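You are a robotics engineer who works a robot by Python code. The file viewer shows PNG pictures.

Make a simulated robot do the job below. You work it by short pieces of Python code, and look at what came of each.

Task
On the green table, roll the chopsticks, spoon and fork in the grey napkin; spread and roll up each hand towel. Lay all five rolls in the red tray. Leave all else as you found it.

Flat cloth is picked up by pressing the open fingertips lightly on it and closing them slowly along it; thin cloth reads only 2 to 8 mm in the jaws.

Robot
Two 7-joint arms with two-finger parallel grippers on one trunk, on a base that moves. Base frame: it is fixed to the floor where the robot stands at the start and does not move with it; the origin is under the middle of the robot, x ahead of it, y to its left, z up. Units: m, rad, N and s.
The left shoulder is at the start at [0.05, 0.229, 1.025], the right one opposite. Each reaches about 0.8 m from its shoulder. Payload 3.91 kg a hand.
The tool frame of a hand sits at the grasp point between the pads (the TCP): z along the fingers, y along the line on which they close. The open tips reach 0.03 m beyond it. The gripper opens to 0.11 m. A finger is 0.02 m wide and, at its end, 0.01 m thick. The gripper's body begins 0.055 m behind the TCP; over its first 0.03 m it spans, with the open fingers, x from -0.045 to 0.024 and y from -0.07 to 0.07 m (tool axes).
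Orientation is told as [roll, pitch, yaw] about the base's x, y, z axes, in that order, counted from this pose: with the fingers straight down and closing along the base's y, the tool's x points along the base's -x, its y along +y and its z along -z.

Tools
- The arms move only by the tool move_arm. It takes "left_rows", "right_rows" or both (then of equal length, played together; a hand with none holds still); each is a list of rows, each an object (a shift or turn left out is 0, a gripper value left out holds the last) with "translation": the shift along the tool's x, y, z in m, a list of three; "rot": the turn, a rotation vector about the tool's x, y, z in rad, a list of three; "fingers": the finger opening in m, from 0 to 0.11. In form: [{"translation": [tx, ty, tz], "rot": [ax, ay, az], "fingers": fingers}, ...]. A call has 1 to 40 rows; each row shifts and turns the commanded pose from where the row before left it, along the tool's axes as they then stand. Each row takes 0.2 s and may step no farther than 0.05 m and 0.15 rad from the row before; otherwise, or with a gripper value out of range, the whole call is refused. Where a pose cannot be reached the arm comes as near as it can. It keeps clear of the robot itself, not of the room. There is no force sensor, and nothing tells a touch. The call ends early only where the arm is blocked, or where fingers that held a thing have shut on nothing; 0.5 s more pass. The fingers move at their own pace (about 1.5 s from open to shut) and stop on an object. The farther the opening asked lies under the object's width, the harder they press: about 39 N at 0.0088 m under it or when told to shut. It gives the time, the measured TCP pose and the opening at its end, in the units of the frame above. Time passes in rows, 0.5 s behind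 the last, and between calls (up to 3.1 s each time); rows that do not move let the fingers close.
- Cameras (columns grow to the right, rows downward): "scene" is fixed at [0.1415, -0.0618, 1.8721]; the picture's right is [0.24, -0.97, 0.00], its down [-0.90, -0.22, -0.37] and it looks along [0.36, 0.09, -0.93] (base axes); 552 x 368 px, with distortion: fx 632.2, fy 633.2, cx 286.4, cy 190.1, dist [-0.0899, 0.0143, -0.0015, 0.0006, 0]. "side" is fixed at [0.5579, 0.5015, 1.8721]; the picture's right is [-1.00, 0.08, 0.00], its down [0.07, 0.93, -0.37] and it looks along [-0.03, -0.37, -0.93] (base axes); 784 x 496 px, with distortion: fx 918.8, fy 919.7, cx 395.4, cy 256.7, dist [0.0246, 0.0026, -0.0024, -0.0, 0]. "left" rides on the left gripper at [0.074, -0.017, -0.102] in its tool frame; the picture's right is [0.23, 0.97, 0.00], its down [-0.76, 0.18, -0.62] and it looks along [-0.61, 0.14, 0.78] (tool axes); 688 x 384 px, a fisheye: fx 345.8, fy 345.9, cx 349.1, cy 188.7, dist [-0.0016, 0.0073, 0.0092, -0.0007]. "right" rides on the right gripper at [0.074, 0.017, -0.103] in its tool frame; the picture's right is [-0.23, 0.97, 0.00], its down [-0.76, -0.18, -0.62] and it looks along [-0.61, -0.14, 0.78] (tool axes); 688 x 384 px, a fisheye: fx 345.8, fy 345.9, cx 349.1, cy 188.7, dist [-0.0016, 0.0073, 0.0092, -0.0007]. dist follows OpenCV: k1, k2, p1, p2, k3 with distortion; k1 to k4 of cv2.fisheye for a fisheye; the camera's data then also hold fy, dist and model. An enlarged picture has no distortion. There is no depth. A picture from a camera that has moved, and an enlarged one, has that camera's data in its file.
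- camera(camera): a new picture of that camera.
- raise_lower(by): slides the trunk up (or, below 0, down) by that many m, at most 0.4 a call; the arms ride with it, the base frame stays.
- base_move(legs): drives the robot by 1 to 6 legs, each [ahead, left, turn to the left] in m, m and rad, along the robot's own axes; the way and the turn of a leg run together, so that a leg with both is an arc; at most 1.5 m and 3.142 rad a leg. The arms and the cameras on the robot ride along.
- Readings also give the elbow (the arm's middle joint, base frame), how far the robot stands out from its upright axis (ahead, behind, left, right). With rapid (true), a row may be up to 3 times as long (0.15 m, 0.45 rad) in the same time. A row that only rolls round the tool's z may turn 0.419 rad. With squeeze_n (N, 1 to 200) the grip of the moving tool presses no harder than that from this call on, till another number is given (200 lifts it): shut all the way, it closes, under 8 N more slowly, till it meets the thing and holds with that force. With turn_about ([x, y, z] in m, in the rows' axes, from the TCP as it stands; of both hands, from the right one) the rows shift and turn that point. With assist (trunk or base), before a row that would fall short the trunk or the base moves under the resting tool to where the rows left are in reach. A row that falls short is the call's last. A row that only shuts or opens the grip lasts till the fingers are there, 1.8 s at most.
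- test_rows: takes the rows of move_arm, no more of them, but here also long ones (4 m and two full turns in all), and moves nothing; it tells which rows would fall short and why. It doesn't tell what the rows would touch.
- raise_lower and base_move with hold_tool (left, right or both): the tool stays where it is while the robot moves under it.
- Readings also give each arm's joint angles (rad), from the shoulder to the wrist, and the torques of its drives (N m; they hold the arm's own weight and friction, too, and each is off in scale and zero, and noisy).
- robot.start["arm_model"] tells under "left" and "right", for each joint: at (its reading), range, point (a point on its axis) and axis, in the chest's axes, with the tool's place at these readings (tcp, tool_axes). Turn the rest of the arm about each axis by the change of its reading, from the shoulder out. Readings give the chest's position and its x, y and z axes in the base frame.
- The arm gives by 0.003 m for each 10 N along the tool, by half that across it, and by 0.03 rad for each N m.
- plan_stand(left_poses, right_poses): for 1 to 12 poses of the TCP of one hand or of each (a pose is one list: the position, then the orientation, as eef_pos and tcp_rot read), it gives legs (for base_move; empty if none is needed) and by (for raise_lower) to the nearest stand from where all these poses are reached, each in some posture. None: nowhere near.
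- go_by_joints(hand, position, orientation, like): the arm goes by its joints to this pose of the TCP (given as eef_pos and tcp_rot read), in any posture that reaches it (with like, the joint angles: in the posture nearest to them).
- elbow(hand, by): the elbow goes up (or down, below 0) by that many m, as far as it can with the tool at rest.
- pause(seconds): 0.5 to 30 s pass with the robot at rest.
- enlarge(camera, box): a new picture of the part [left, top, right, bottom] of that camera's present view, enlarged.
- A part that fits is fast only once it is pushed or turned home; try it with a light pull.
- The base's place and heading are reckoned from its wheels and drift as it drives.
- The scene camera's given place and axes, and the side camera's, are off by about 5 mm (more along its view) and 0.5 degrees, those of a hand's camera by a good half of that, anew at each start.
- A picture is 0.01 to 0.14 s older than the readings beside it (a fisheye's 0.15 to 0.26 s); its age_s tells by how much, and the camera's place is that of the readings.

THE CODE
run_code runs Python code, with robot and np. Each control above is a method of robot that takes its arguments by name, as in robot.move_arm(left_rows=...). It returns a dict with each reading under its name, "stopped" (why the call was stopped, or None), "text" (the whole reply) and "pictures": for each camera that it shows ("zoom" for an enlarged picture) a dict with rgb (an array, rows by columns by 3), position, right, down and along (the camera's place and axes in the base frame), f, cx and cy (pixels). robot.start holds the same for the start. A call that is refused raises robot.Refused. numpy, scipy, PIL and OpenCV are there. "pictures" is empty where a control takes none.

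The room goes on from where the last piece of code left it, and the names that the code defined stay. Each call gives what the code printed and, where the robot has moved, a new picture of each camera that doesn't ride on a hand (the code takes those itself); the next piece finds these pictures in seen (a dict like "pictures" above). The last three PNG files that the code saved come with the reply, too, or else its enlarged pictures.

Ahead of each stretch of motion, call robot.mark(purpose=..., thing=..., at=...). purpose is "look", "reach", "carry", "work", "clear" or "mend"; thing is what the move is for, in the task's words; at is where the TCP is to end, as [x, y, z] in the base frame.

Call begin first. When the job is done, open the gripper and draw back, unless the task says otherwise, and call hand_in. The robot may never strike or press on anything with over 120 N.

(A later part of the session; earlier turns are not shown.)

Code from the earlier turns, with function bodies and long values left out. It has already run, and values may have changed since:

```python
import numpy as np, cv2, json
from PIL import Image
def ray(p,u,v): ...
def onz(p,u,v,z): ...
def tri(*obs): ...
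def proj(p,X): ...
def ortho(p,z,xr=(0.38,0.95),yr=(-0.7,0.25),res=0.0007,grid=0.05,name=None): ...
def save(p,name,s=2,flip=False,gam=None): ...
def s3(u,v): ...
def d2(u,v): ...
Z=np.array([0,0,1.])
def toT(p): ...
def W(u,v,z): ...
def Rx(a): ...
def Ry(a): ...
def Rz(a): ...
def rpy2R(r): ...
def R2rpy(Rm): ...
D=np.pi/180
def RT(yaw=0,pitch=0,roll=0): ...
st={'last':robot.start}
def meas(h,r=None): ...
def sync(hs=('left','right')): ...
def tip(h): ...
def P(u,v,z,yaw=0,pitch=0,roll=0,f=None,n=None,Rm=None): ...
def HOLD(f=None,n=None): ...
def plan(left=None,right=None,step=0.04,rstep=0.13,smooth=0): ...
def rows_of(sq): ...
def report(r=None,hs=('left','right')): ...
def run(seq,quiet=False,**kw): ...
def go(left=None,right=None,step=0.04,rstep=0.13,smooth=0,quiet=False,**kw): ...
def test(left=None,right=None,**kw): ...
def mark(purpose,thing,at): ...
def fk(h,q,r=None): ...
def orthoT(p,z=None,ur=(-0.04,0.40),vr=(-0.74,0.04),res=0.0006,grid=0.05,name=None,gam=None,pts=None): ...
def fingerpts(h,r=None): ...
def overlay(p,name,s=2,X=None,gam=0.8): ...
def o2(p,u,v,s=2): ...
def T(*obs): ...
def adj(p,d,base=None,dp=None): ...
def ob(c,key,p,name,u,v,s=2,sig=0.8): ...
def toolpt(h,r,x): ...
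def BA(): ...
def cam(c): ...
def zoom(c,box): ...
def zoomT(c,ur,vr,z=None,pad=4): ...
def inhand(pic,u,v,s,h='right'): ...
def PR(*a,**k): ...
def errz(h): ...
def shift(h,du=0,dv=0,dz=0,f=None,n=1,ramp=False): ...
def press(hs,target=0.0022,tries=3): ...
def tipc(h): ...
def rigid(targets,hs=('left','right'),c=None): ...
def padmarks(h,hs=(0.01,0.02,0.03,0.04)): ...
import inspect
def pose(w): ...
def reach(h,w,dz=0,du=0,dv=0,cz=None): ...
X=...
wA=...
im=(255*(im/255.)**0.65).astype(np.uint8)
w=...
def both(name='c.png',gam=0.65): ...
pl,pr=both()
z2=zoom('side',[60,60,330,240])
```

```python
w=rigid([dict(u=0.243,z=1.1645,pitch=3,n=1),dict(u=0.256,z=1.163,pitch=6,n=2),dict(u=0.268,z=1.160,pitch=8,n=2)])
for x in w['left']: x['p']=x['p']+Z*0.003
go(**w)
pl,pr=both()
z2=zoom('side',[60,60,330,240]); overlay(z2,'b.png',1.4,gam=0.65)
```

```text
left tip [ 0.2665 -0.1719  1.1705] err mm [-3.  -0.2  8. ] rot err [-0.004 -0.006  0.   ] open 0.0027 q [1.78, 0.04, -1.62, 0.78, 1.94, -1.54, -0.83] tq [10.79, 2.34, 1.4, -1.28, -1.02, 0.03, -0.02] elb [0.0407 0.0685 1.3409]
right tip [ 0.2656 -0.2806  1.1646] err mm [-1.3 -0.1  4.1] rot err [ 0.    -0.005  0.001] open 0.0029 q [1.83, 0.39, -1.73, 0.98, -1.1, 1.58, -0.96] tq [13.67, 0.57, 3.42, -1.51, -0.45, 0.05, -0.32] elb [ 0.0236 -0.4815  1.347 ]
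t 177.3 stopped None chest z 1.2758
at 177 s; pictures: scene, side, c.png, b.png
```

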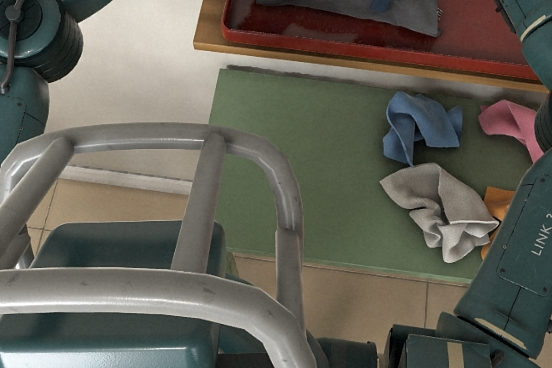

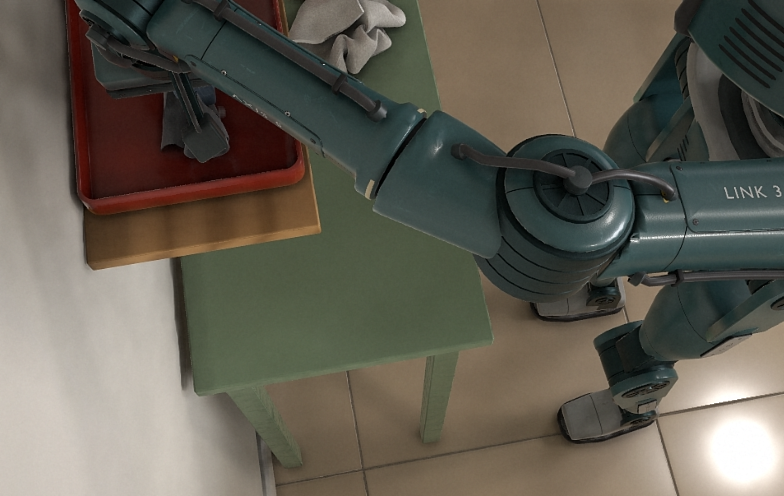

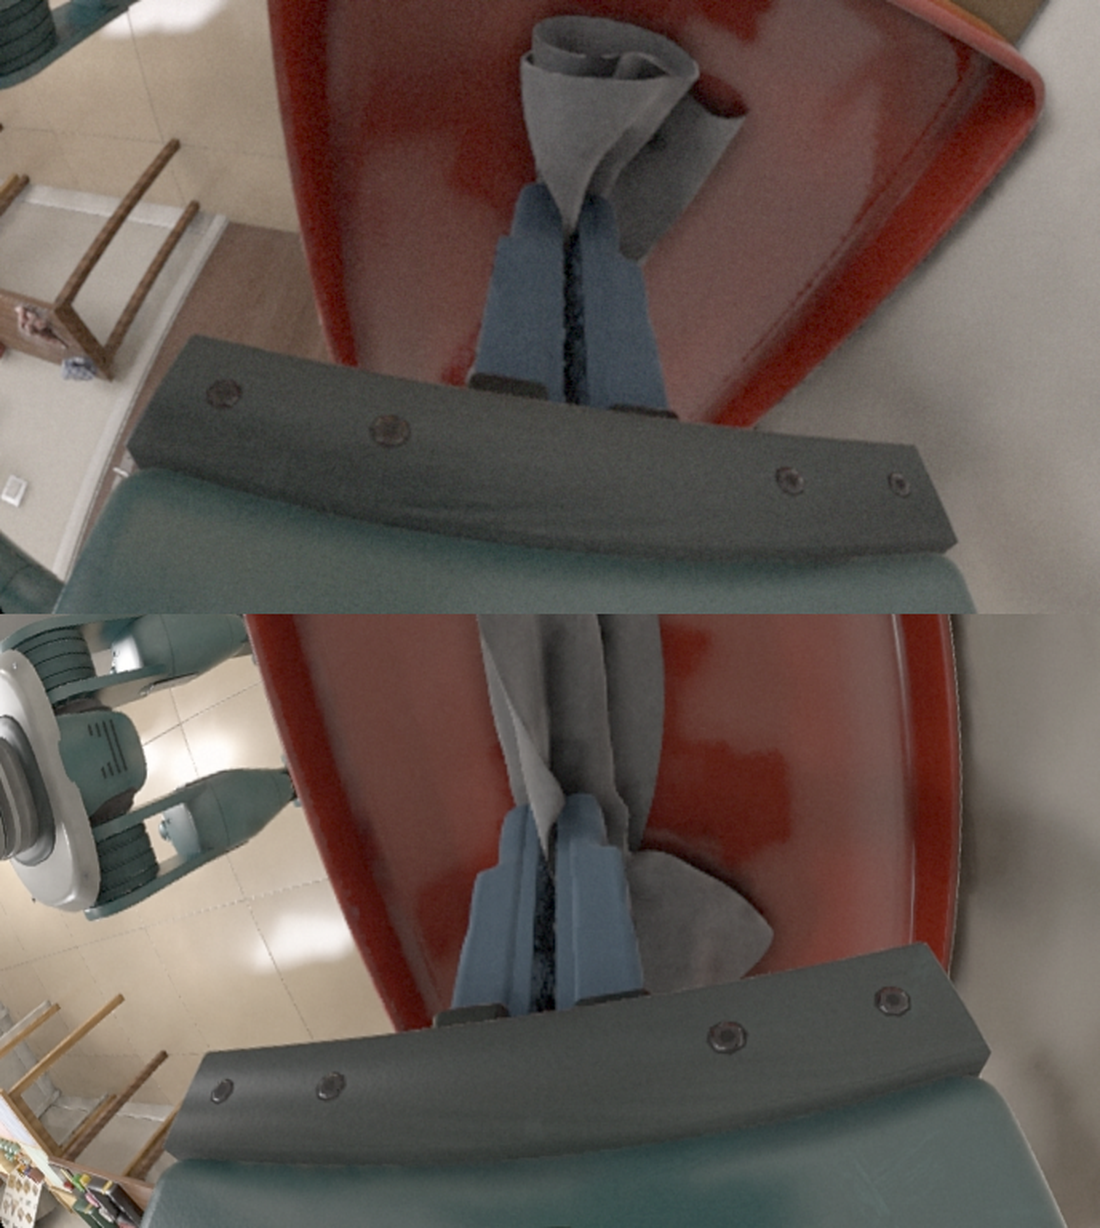

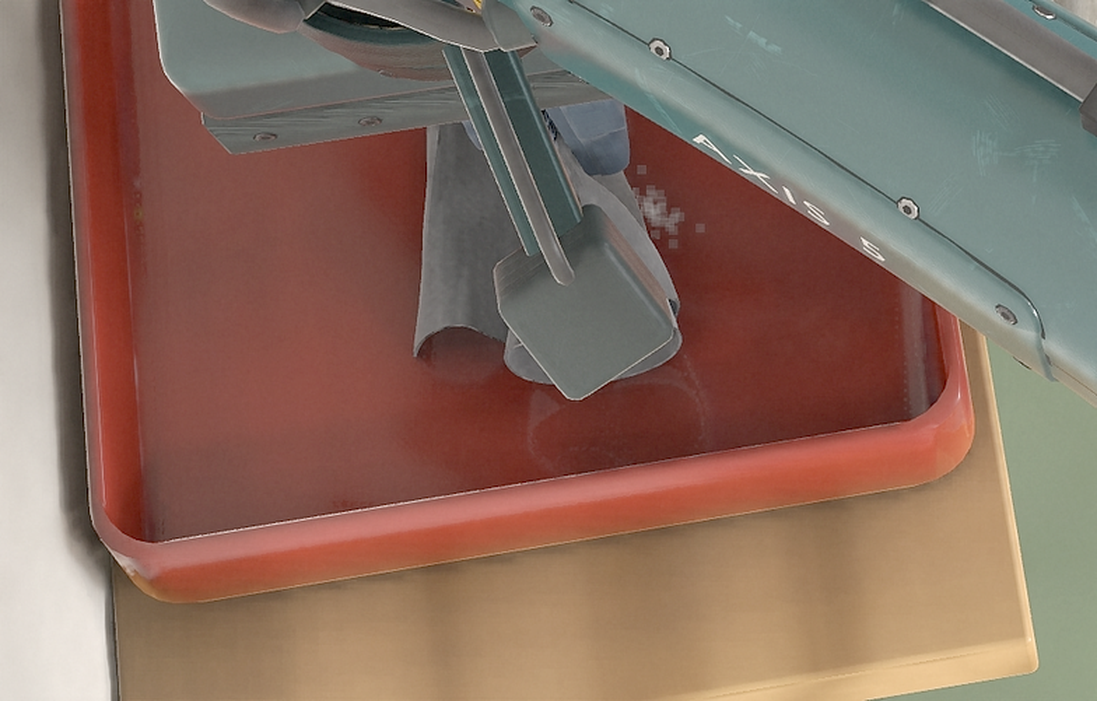

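```python
ZF=1.141
def oz(p,u,v,z,s=1): return np.round(toT(onz(p,(u+.5)/s-.5,(v+.5)/s-.5,z)),4)
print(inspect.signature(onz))
a=orthoT(pr,ZF+0.002,(0.17,0.40),(-0.42,-0.08),0.0004,0.02,gam=0.65)
b=orthoT(pl,ZF+0.002,(0.17,0.40),(-0.42,-0.08),0.0004,0.02,gam=0.65)
Image.fromarray(np.vstack([a,b])).save('a.png')
zz=zoom('scene',[220,0,470,70]); overlay(zz,'b.png',2,gam=0.6)
orthoT(zz,ZF+0.002,(0.17,0.32),(-0.42,-0.08),0.0004,0.02,name='c.png',gam=0.6);
```

```text
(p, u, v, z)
at 177 s; pictures: a.png, b.png, c.png
```

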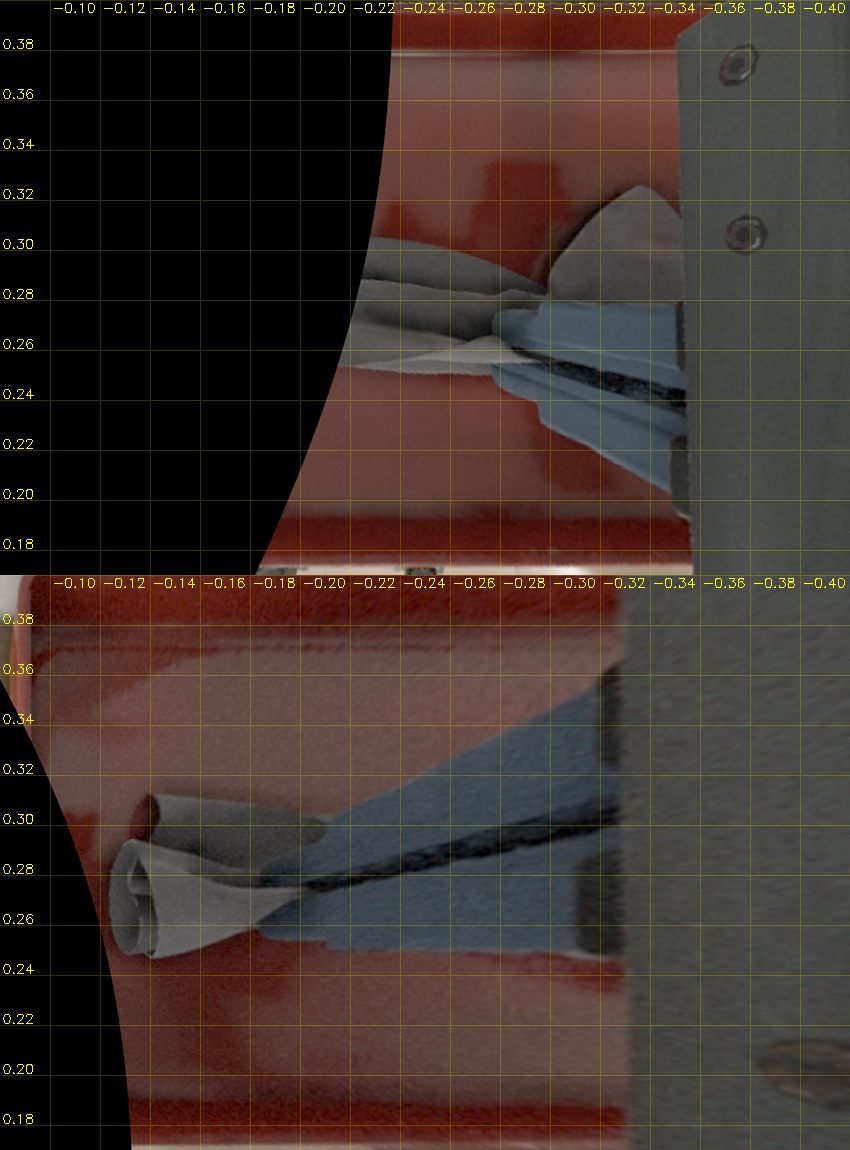

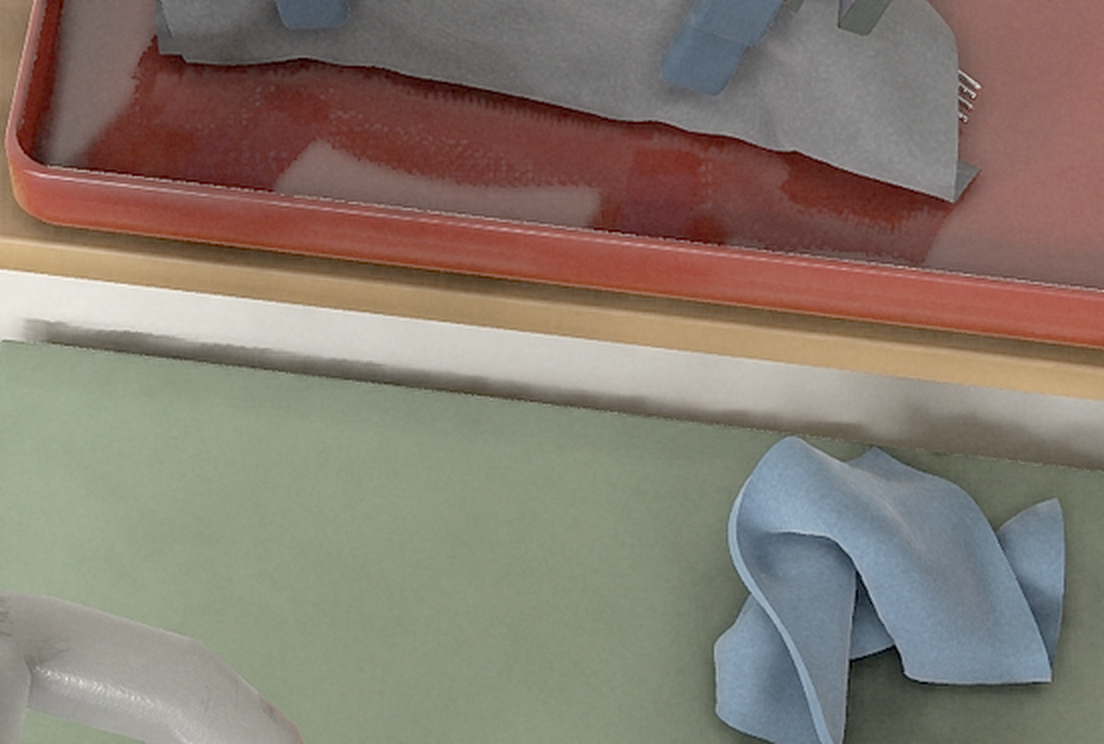

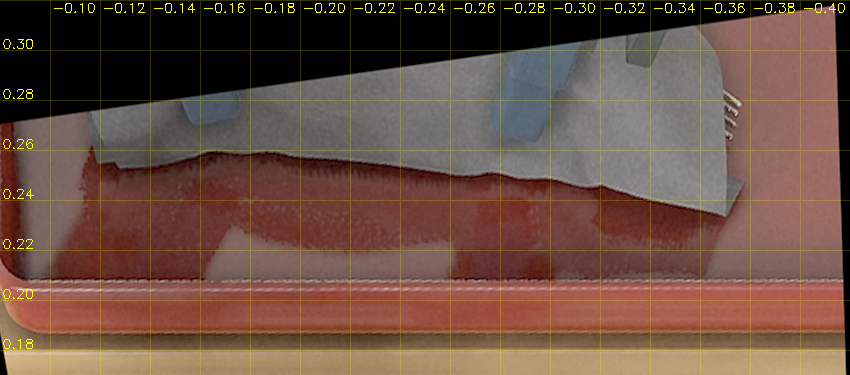

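```python
mark('carry','napkin roll',W(0.325,-0.214,1.195))
c0=toT(np.mean([tipc(h) for h in ('left','right')],0)); print(c0)
w=rigid([dict(u=0.275,v=-0.225,z=c0[2]+0.001,pitch=-3,n=1),dict(u=0.30,v=-0.219,z=c0[2]+0.001,pitch=-11,n=2),dict(u=0.326,v=-0.214,z=c0[2]+0.001,pitch=-19,n=3)])
for x in w['left']: x['p']=x['p']+Z*0.005
for x in w['right']: x['p']=x['p']+Z*0.0015
print([[reach(h,x) for x in w[h]] for h in w])
go(**w)
pl,pr=both()
z2=zoom('side',[60,60,330,240]); overlay(z2,'b.png',1.4,gam=0.65)
```

```text
[ 0.268  -0.226   1.1615]
[[0.579, 0.572, 0.567], [0.555, 0.551, 0.548]]
left tip [ 0.3268 -0.1593  1.1712] err mm [-0.1  0.4  2.2] rot err [-0.005 -0.001  0.   ] open 0.0027 q [1.81, 0.12, -1.69, 0.92, 1.78, -1.26, -0.82] tq [16.12, 1.63, 4.38, -2.25, -0.41, -0.16, -0.07] elb [0.0391 0.0936 1.3471]
right tip [ 0.3259 -0.2681  1.1643] err mm [0.6 0.4 1.7] rot err [-0.002 -0.007  0.002] open 0.0029 q [1.83, 0.4, -1.74, 1.07, -1.29, 1.28, -0.95] tq [16.97, 1.76, 4.47, -1.46, -0.48, -0.16, -0.21] elb [ 0.0211 -0.485   1.3472]
t 179.0 stopped None chest z 1.2756
at 179 s; pictures: scene, side, c.png, b.png
```

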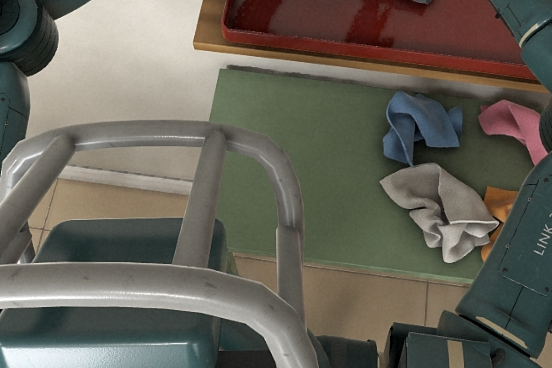

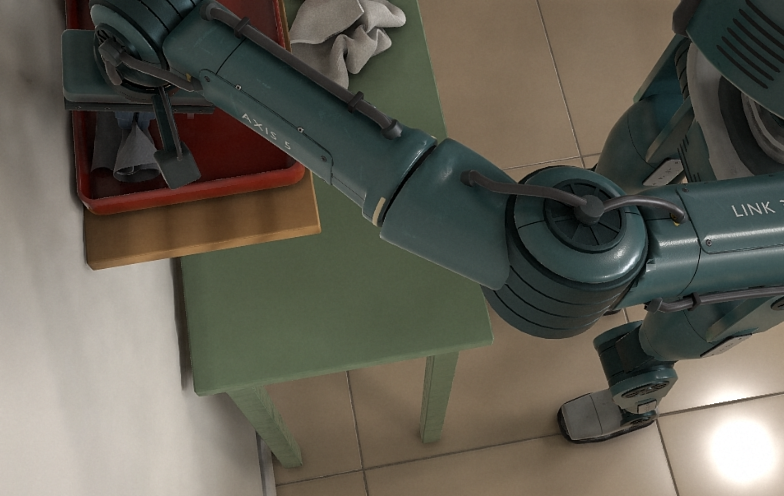

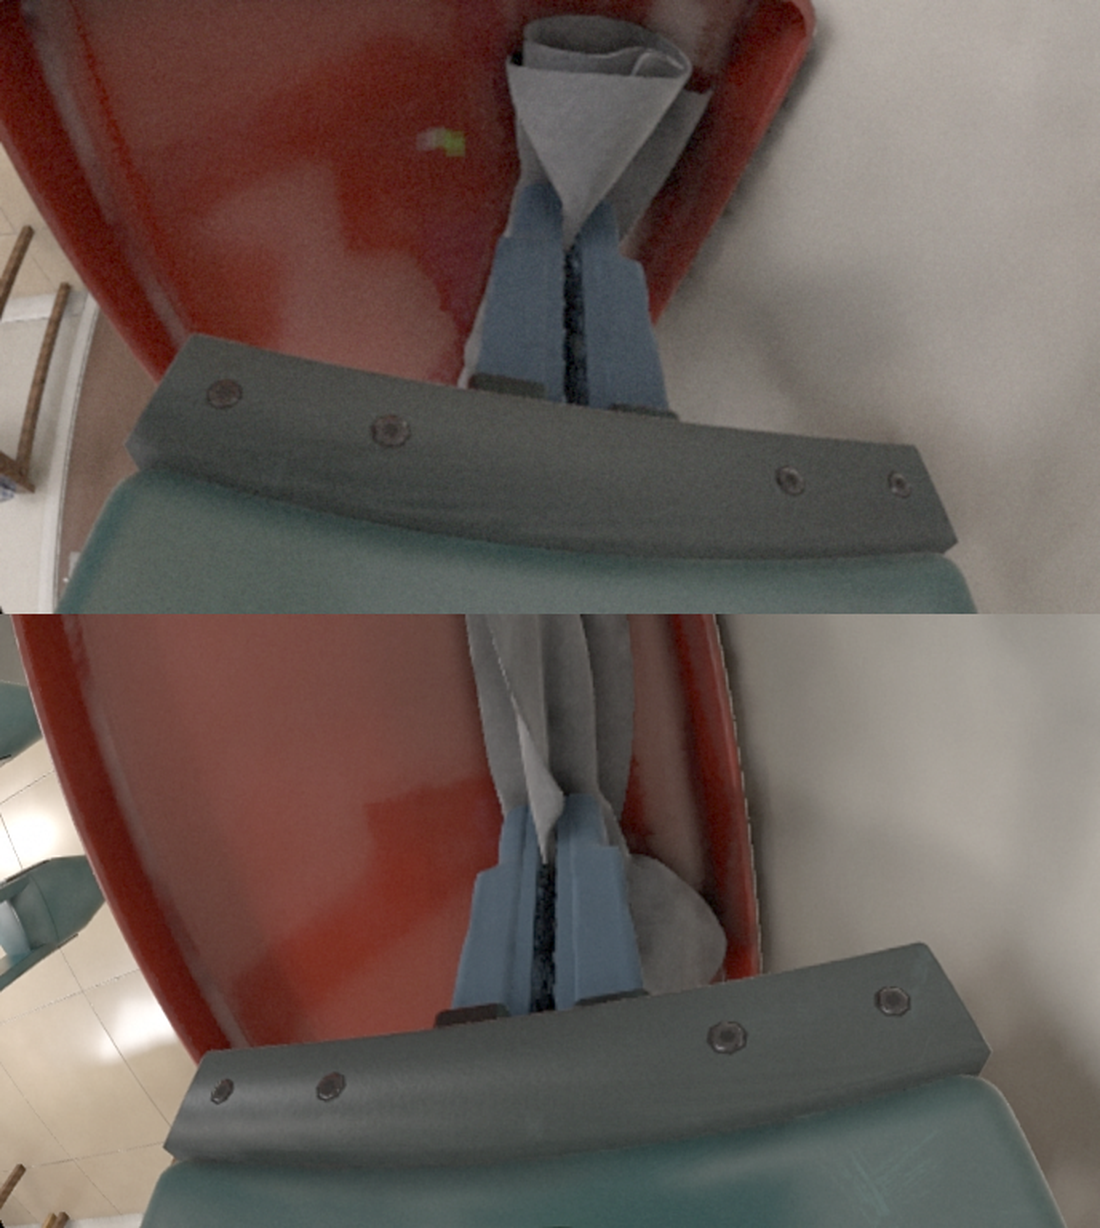

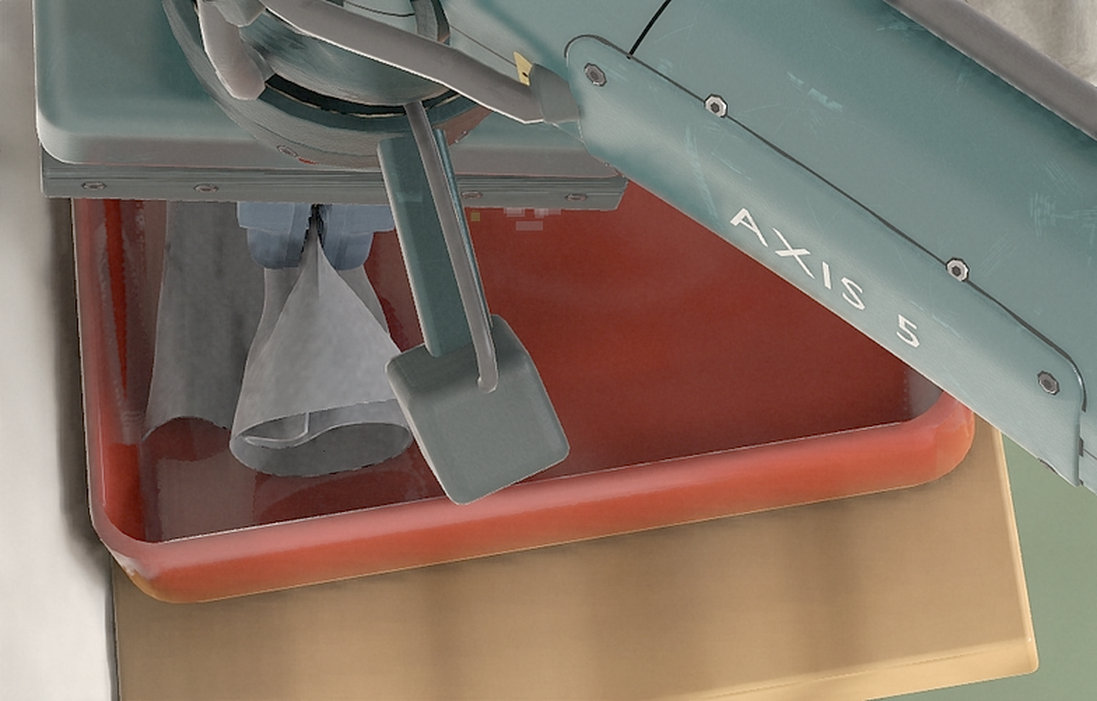

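```python
za=zoom('scene',[372,82,476,178]); overlay(za,'a.png',2,gam=0.7)
zb=zoom('scene',[372,152,512,272]); overlay(zb,'b.png',2,gam=0.9)
zc=zoom('side',[280,0,420,100]); overlay(zc,'c.png',1.4,gam=0.8)
print(za['rgb'].shape,zb['rgb'].shape,zc['rgb'].shape)
```

```text
(372, 552, 3) (372, 552, 3) (501, 784, 3)
at 179 s; pictures: a.png, b.png, c.png
```

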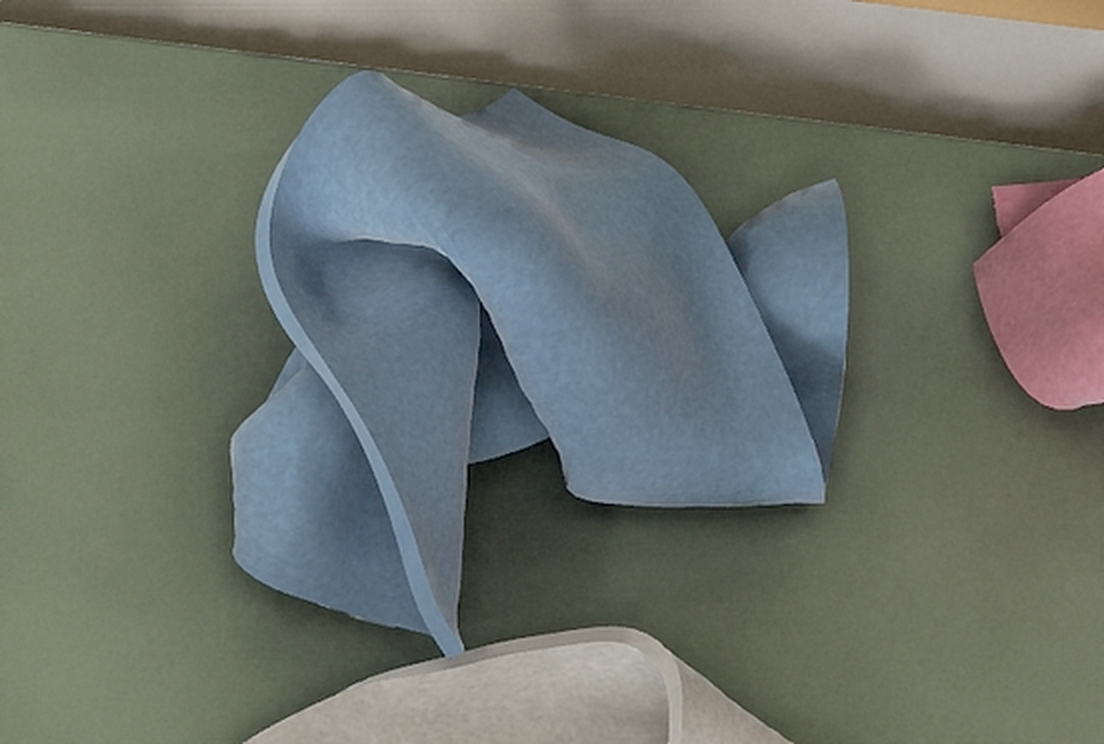

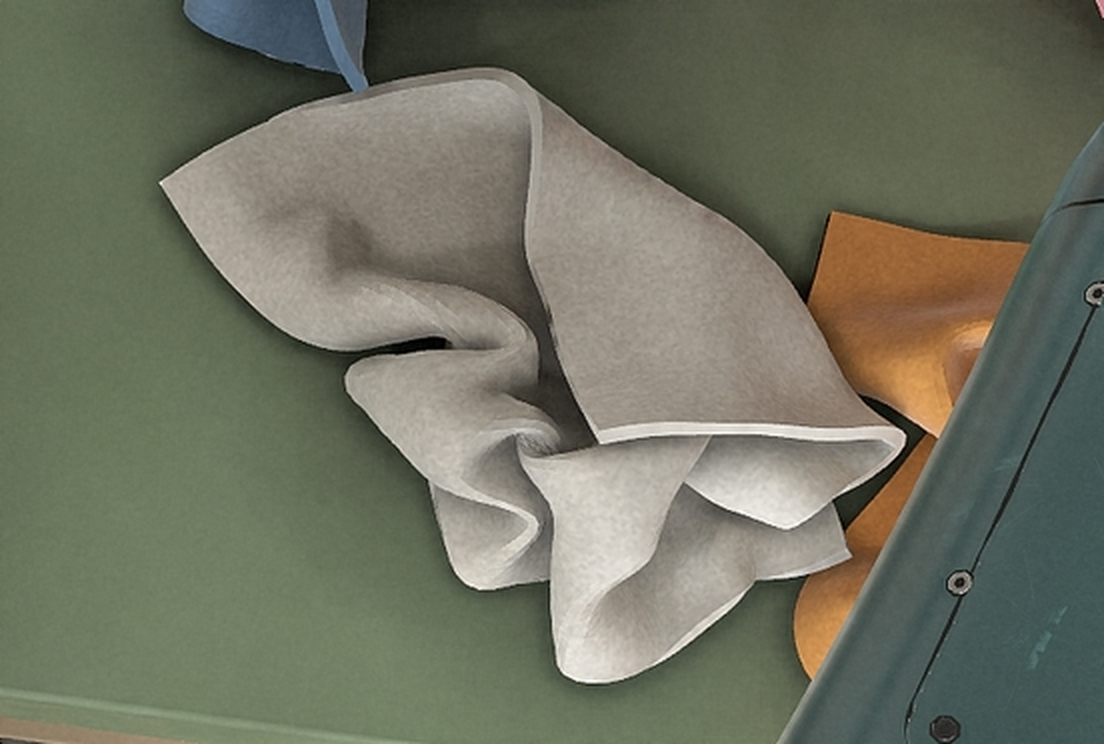

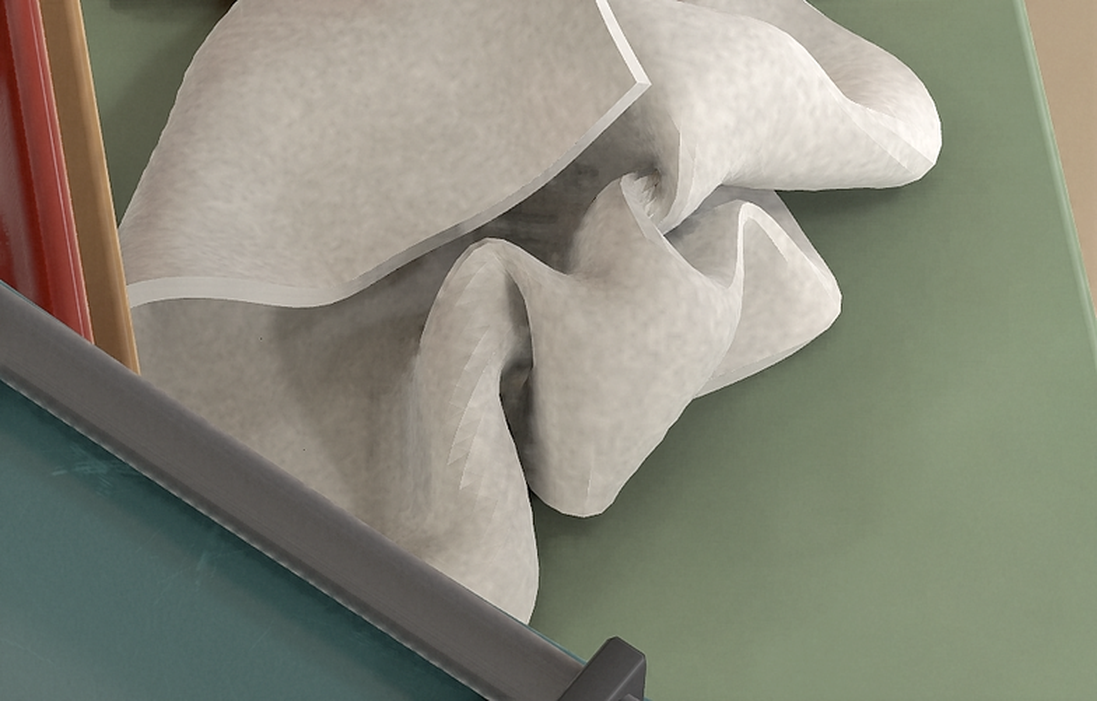

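```python
def RQ(turn=0,pitch=0,roll=0): return Rz(turn*D)@RT(-90,pitch,roll)
def Q(u,v,z,turn=0,pitch=0,roll=0,f=None,n=None,ramp=False):
    x=P(u,v,z,f=f,n=n,Rm=RQ(turn,pitch,roll)); x['ramp']=ramp; return x
def trunk(by):
    r=robot.raise_lower(by=by); st['last']=r
    if r['stopped']: print(r['text'][:400])
    sync()
mark('clear','napkin roll',W(0.07,-0.27,1.24))
L=[shift('left',dz=0.003,f=0.02,n=1),HOLD(n=1),shift('left',du=-0.004,dz=0.02,n=1),Q(0.30,-0.165,1.225,0,-15,-14,f=0.03,n=2),Q(0.16,-0.22,1.225,10,-10,-14,n=4),Q(0.085,-0.27,1.19,25,-2,-16,n=3)]
Rr=[shift('right',dz=0.003,f=0.02,n=1),HOLD(n=1),shift('right',du=-0.004,dz=0.02,n=1),Q(0.30,-0.29,1.225,0,-15,12,f=0.03,n=2),Q(0.16,-0.40,1.225,0,-15,4,n=4),Q(0.075,-0.465,1.19,0,-15,0,n=3)]
test(L,Rr)
```

```text
12 rows: every row is in reach
at 179 s; pictures: scene, side
```

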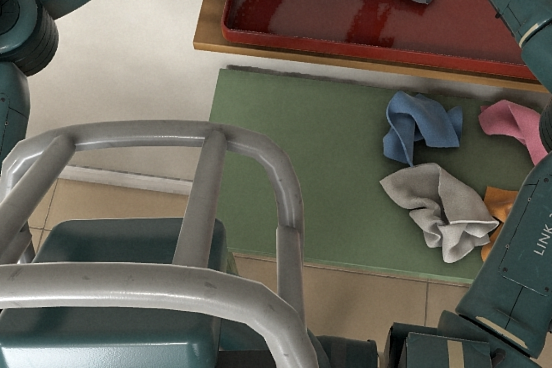

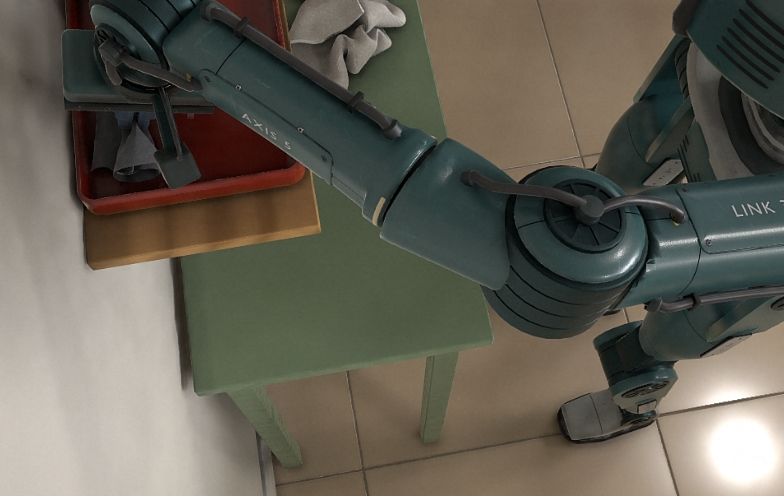

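```python
go(L,Rr,smooth=0)
pr=cam('right'); overlay(pr,'c.png',2,X,gam=0.6); prT=pr
z2=zoom('side',[60,0,330,220]); overlay(z2,'b.png',1.6,gam=0.65)
```

```text
left tip [ 0.0845 -0.2703  1.1902] err mm [-0.5 -0.4  0.2] rot err [ 0.003 -0.    -0.003] open 0.0296 q [2.04, 0.07, -1.66, 1.62, 1.9, -1.26, 0.39] tq [12.51, 2.21, 6.17, -3.11, -0.16, 0.21, -0.07] elb [0.0155 0.0799 1.4138]
right tip [ 0.0753 -0.4649  1.1908] err mm [0.2 0.  0.8] rot err [ 0.002 -0.003 -0.   ] open 0.0298 q [2.19, 1.32, -1.78, 2.18, -1.42, 1.63, -0.72] tq [6.81, -4.07, 5.14, -1.29, -0.17, -0.11, -0.21] elb [-0.1819 -0.677   1.328 ]
t 182.0 stopped None chest z 1.2755
at 182 s; pictures: scene, side, c.png, b.png
```

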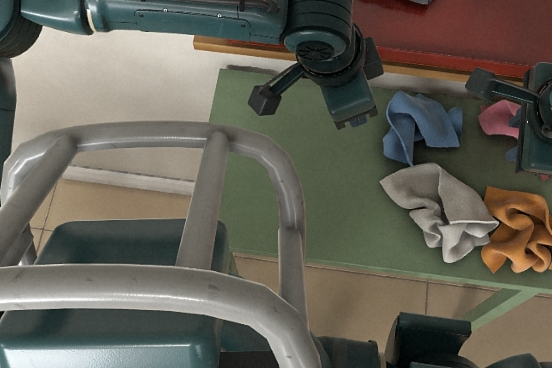

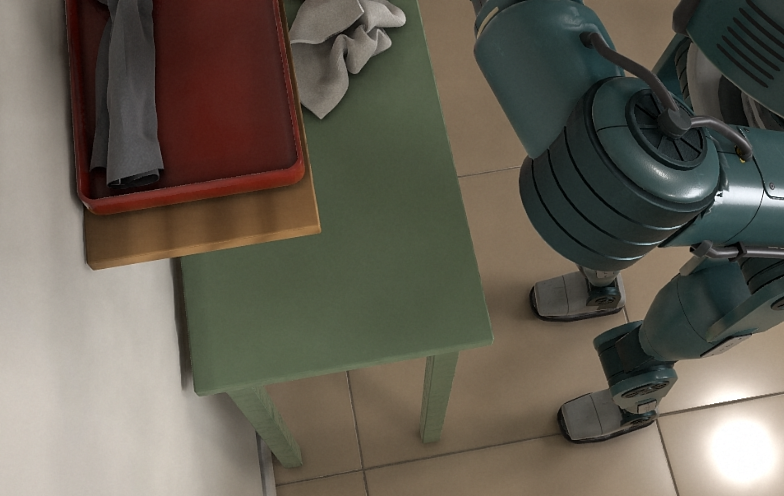

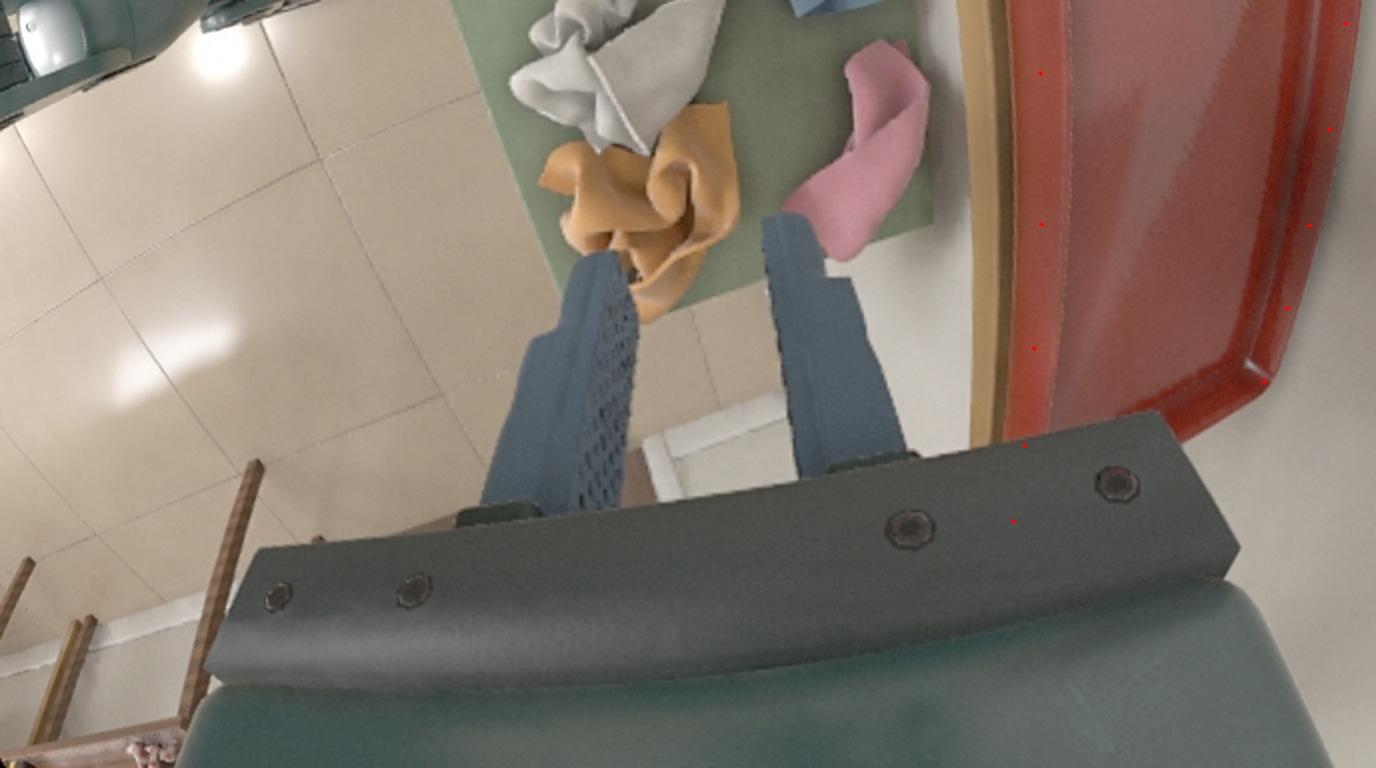

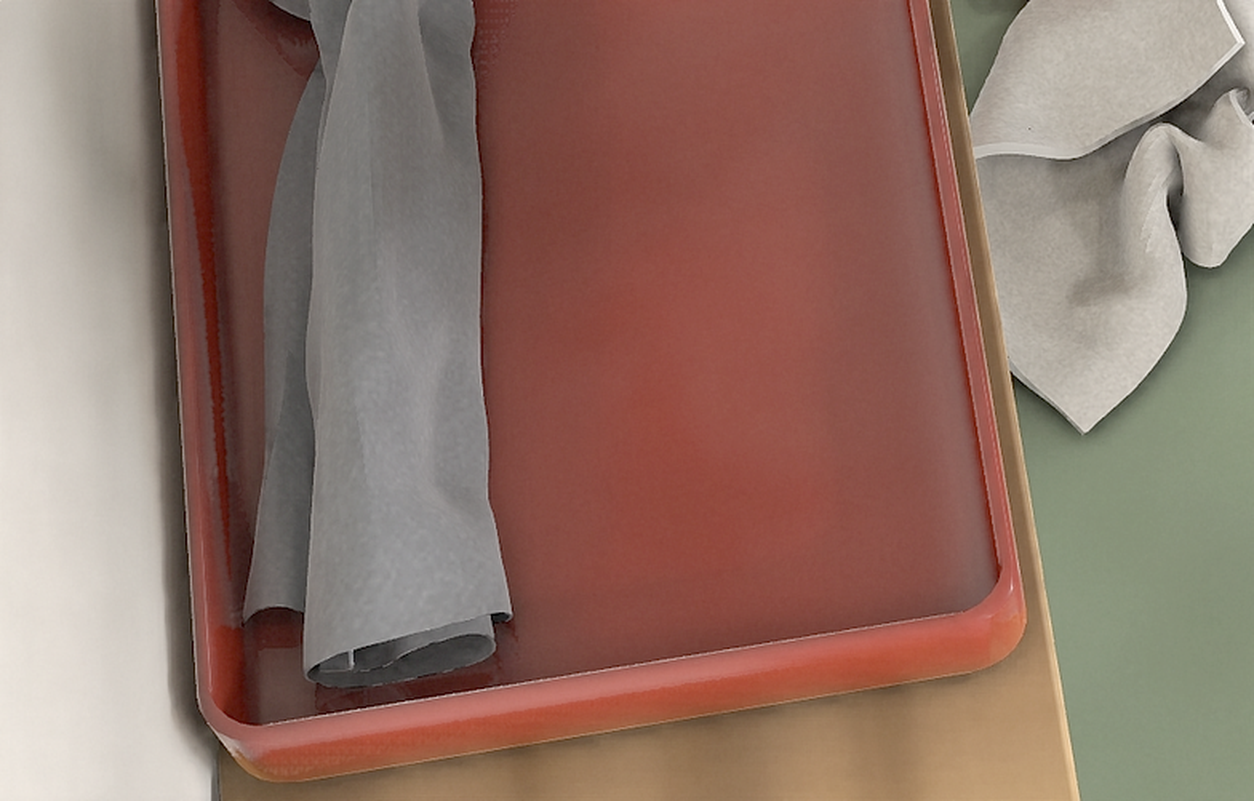

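```python
s1=zoom('scene',[372,152,512,272]); s2=zoom('side',[270,0,450,120]); 
overlay(s1,'a.png',2,gam=0.9); overlay(s2,'b.png',1.6,gam=0.9)
r1=zoom('right',[240,0,480,170]); overlay(r1,'c.png',2,gam=0.9)
sO=zoom('scene',[462,170,552,285]); sP=zoom('scene',[462,85,552,190]); sB=zoom('scene',[372,82,476,178])
print(r1['rgb'].shape)
```

```text
(688, 688, 3)
at 182 s; pictures: a.png, b.png, c.png
```

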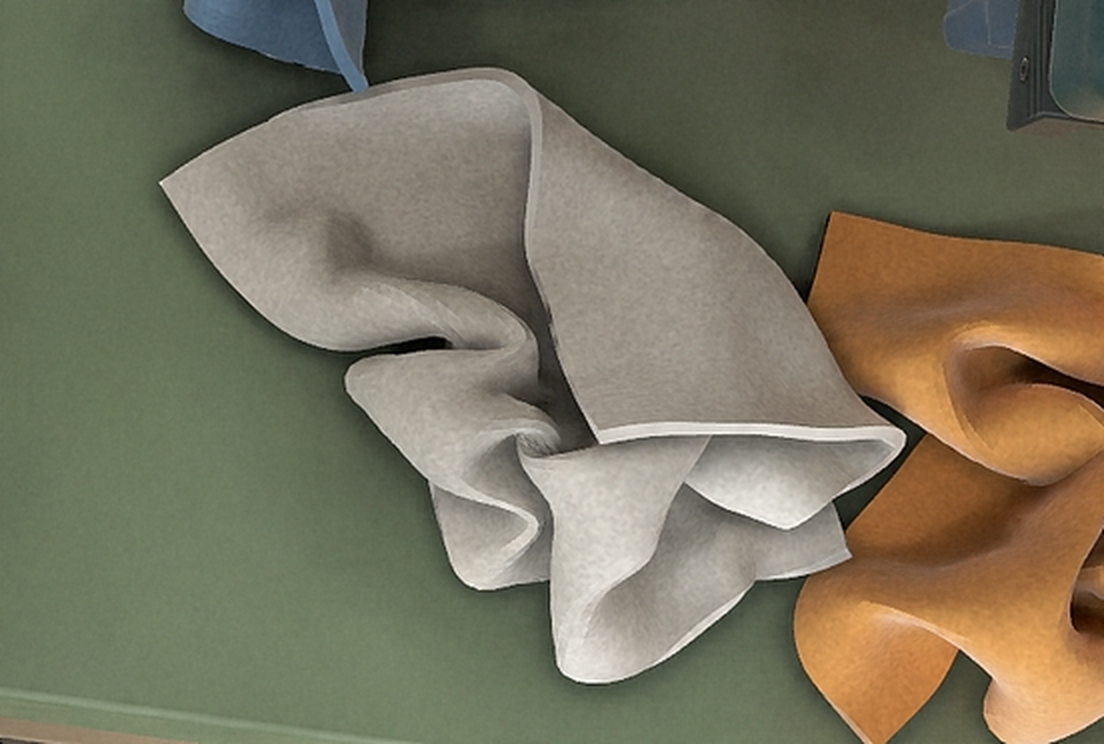

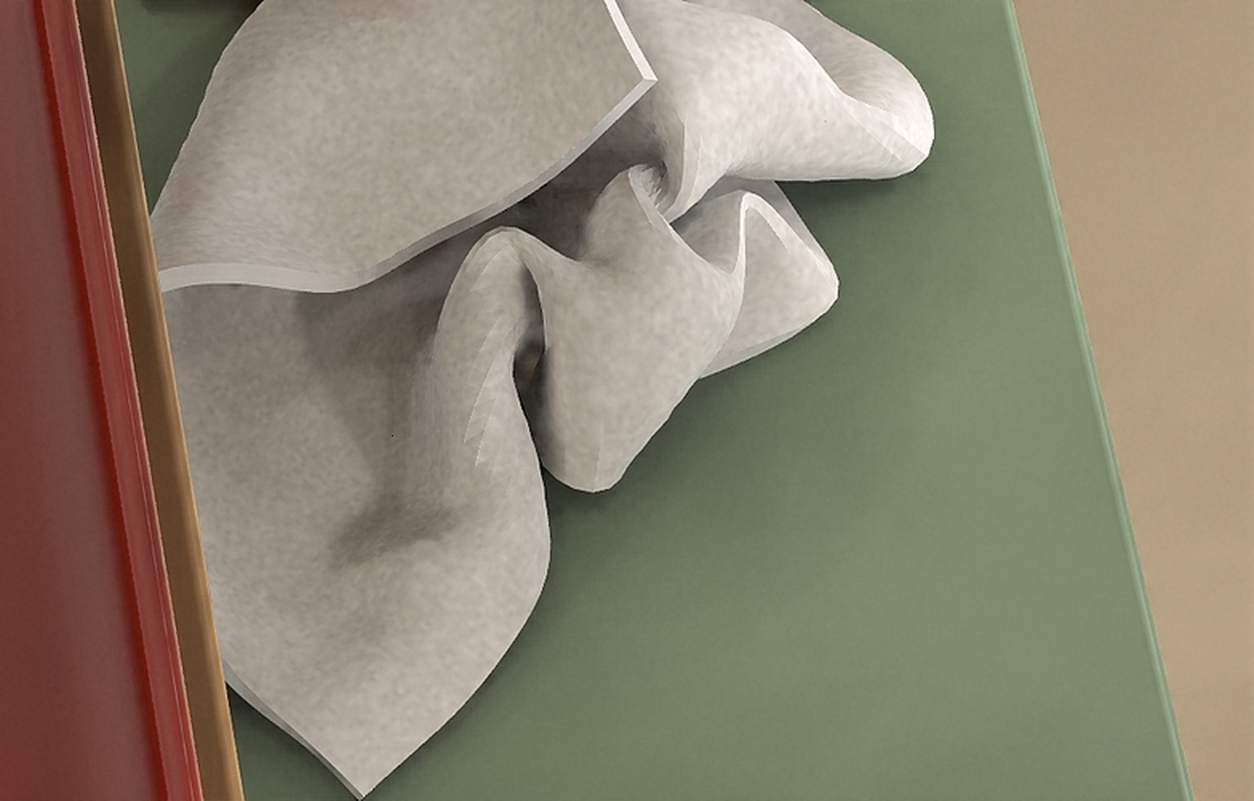

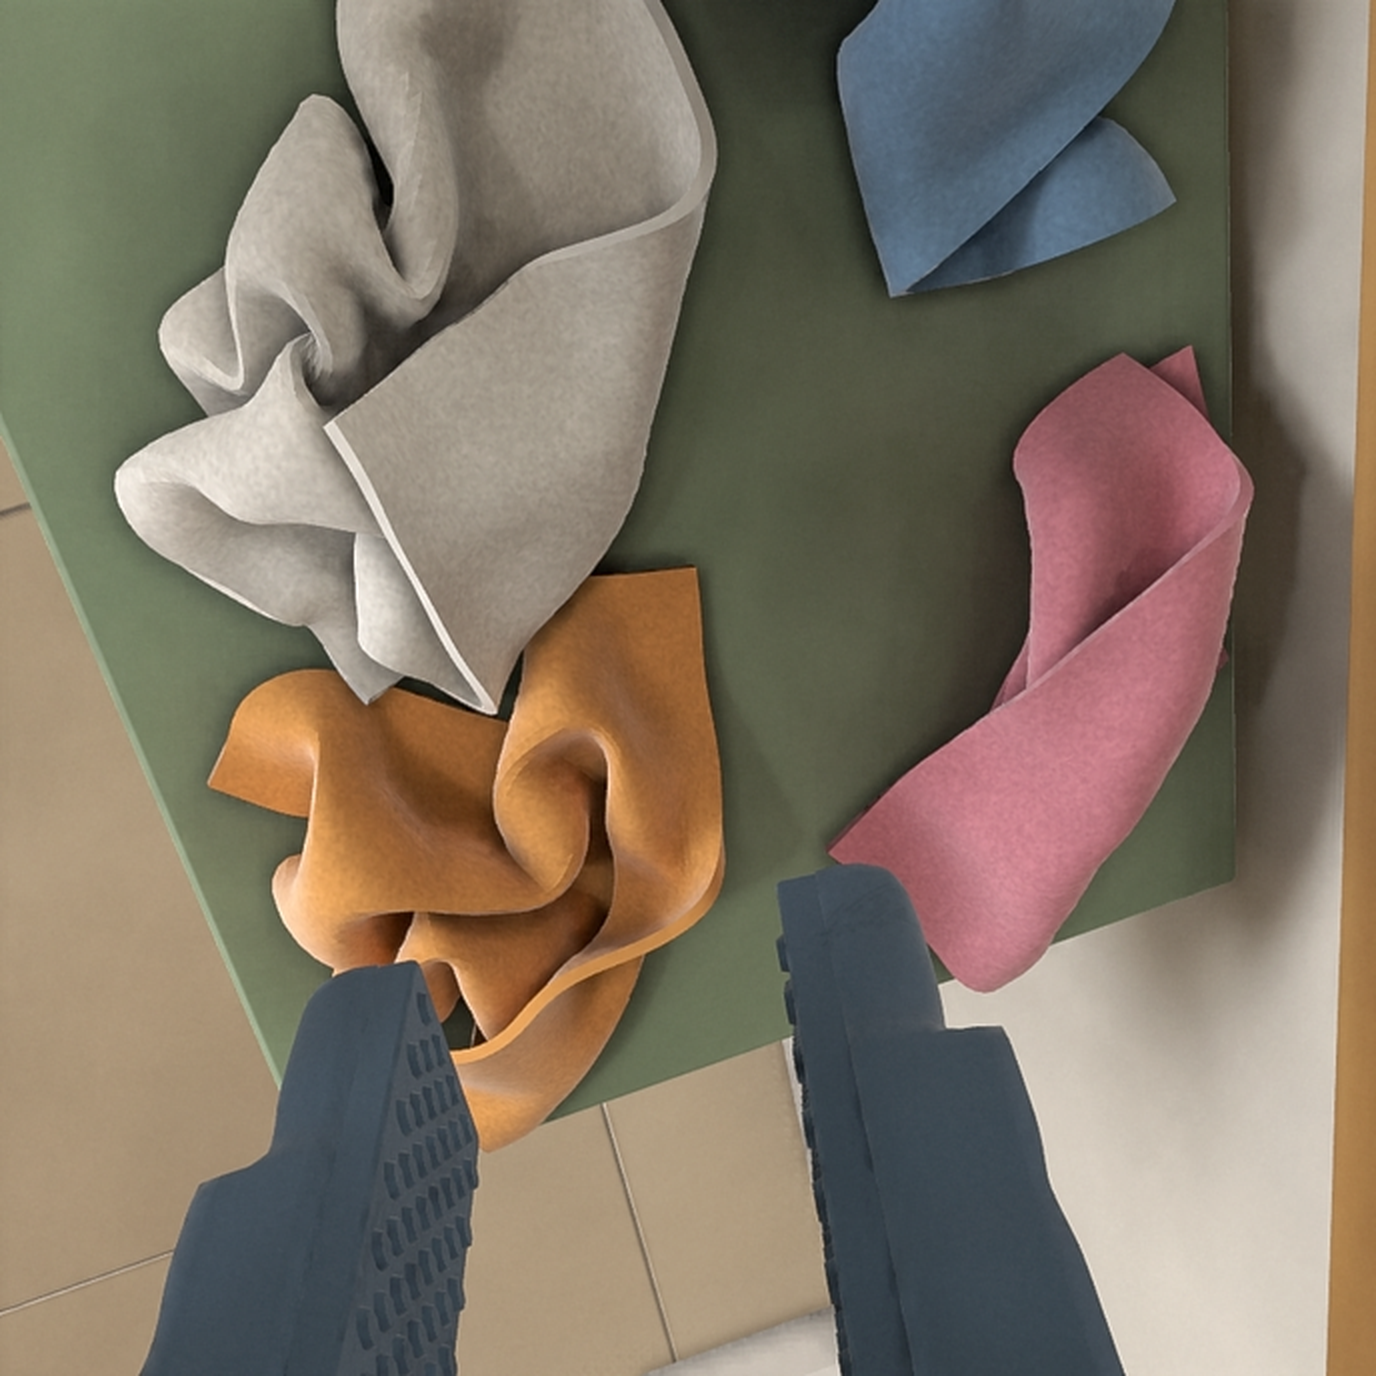

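```python
def TT(*obs):
    x,e=T(*obs); print(np.round(x,4),np.round(np.array(e)*1e3,1)); return x
print('B top'); B=TT(o2(s1,598,431),o2(s2,641,77,1.6),o2(r1,338,425))
print('B bottom'); TT(o2(s1,601,444),o2(s2,657,79,1.6),o2(r1,325,427))
print('A'); A=TT(o2(s1,163,183),o2(s2,364,792,1.6))
print('hem fold right end'); TT(o2(s1,905,437),o2(r1,492,713))
print('C?'); TT(o2(s1,851,556),o2(r1,368,703))
print('kink on AB hem'); TT(o2(s1,525,262),o2(s2,350,284,1.6),o2(r1,520,268))
print('near tip'); TT(o2(s1,590,680),o2(s2,932,140,1.6),o2(r1,117,480))
print('ridge');TT(o2(s1,527,460),o2(s2,670,218,1.6),o2(r1,303,338))
print('orange c1');TT(o2(s1,833,213),o2(r1,695,568))
print('orange c2');TT(o2(s1,868,748),o2(r1,209,785))
overlay(sO,'a.png',2);overlay(sP,'b.png',2)
```

```text
B top
[ 0.0918 -0.4722  0.8313] [3.2 1.6 3.5]
B bottom
[ 0.0886 -0.4728  0.8294] [2.4 1.6 3. ]
A
[ 0.167  -0.3473  0.7885] [0.2 0.2]
hem fold right end
[ 0.1166 -0.569   0.7915] [2.7 2.7]
C?
[ 0.0811 -0.5567  0.7828] [2.6 2.6]
kink on AB hem
[ 0.154  -0.4554  0.8001] [3.3 1.3 3. ]
near tip
[ 0.0319 -0.4789  0.7883] [1.  1.6 2.2]
ridge
[ 0.0902 -0.4561  0.8063] [2.1 2.3 4. ]
orange c1
[ 0.1968 -0.5549  0.7633] [2.5 2.5]
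orange c2
[ 0.0255 -0.5645  0.7808] [3.9 3.9]
at 182 s; pictures: a.png, b.png
```

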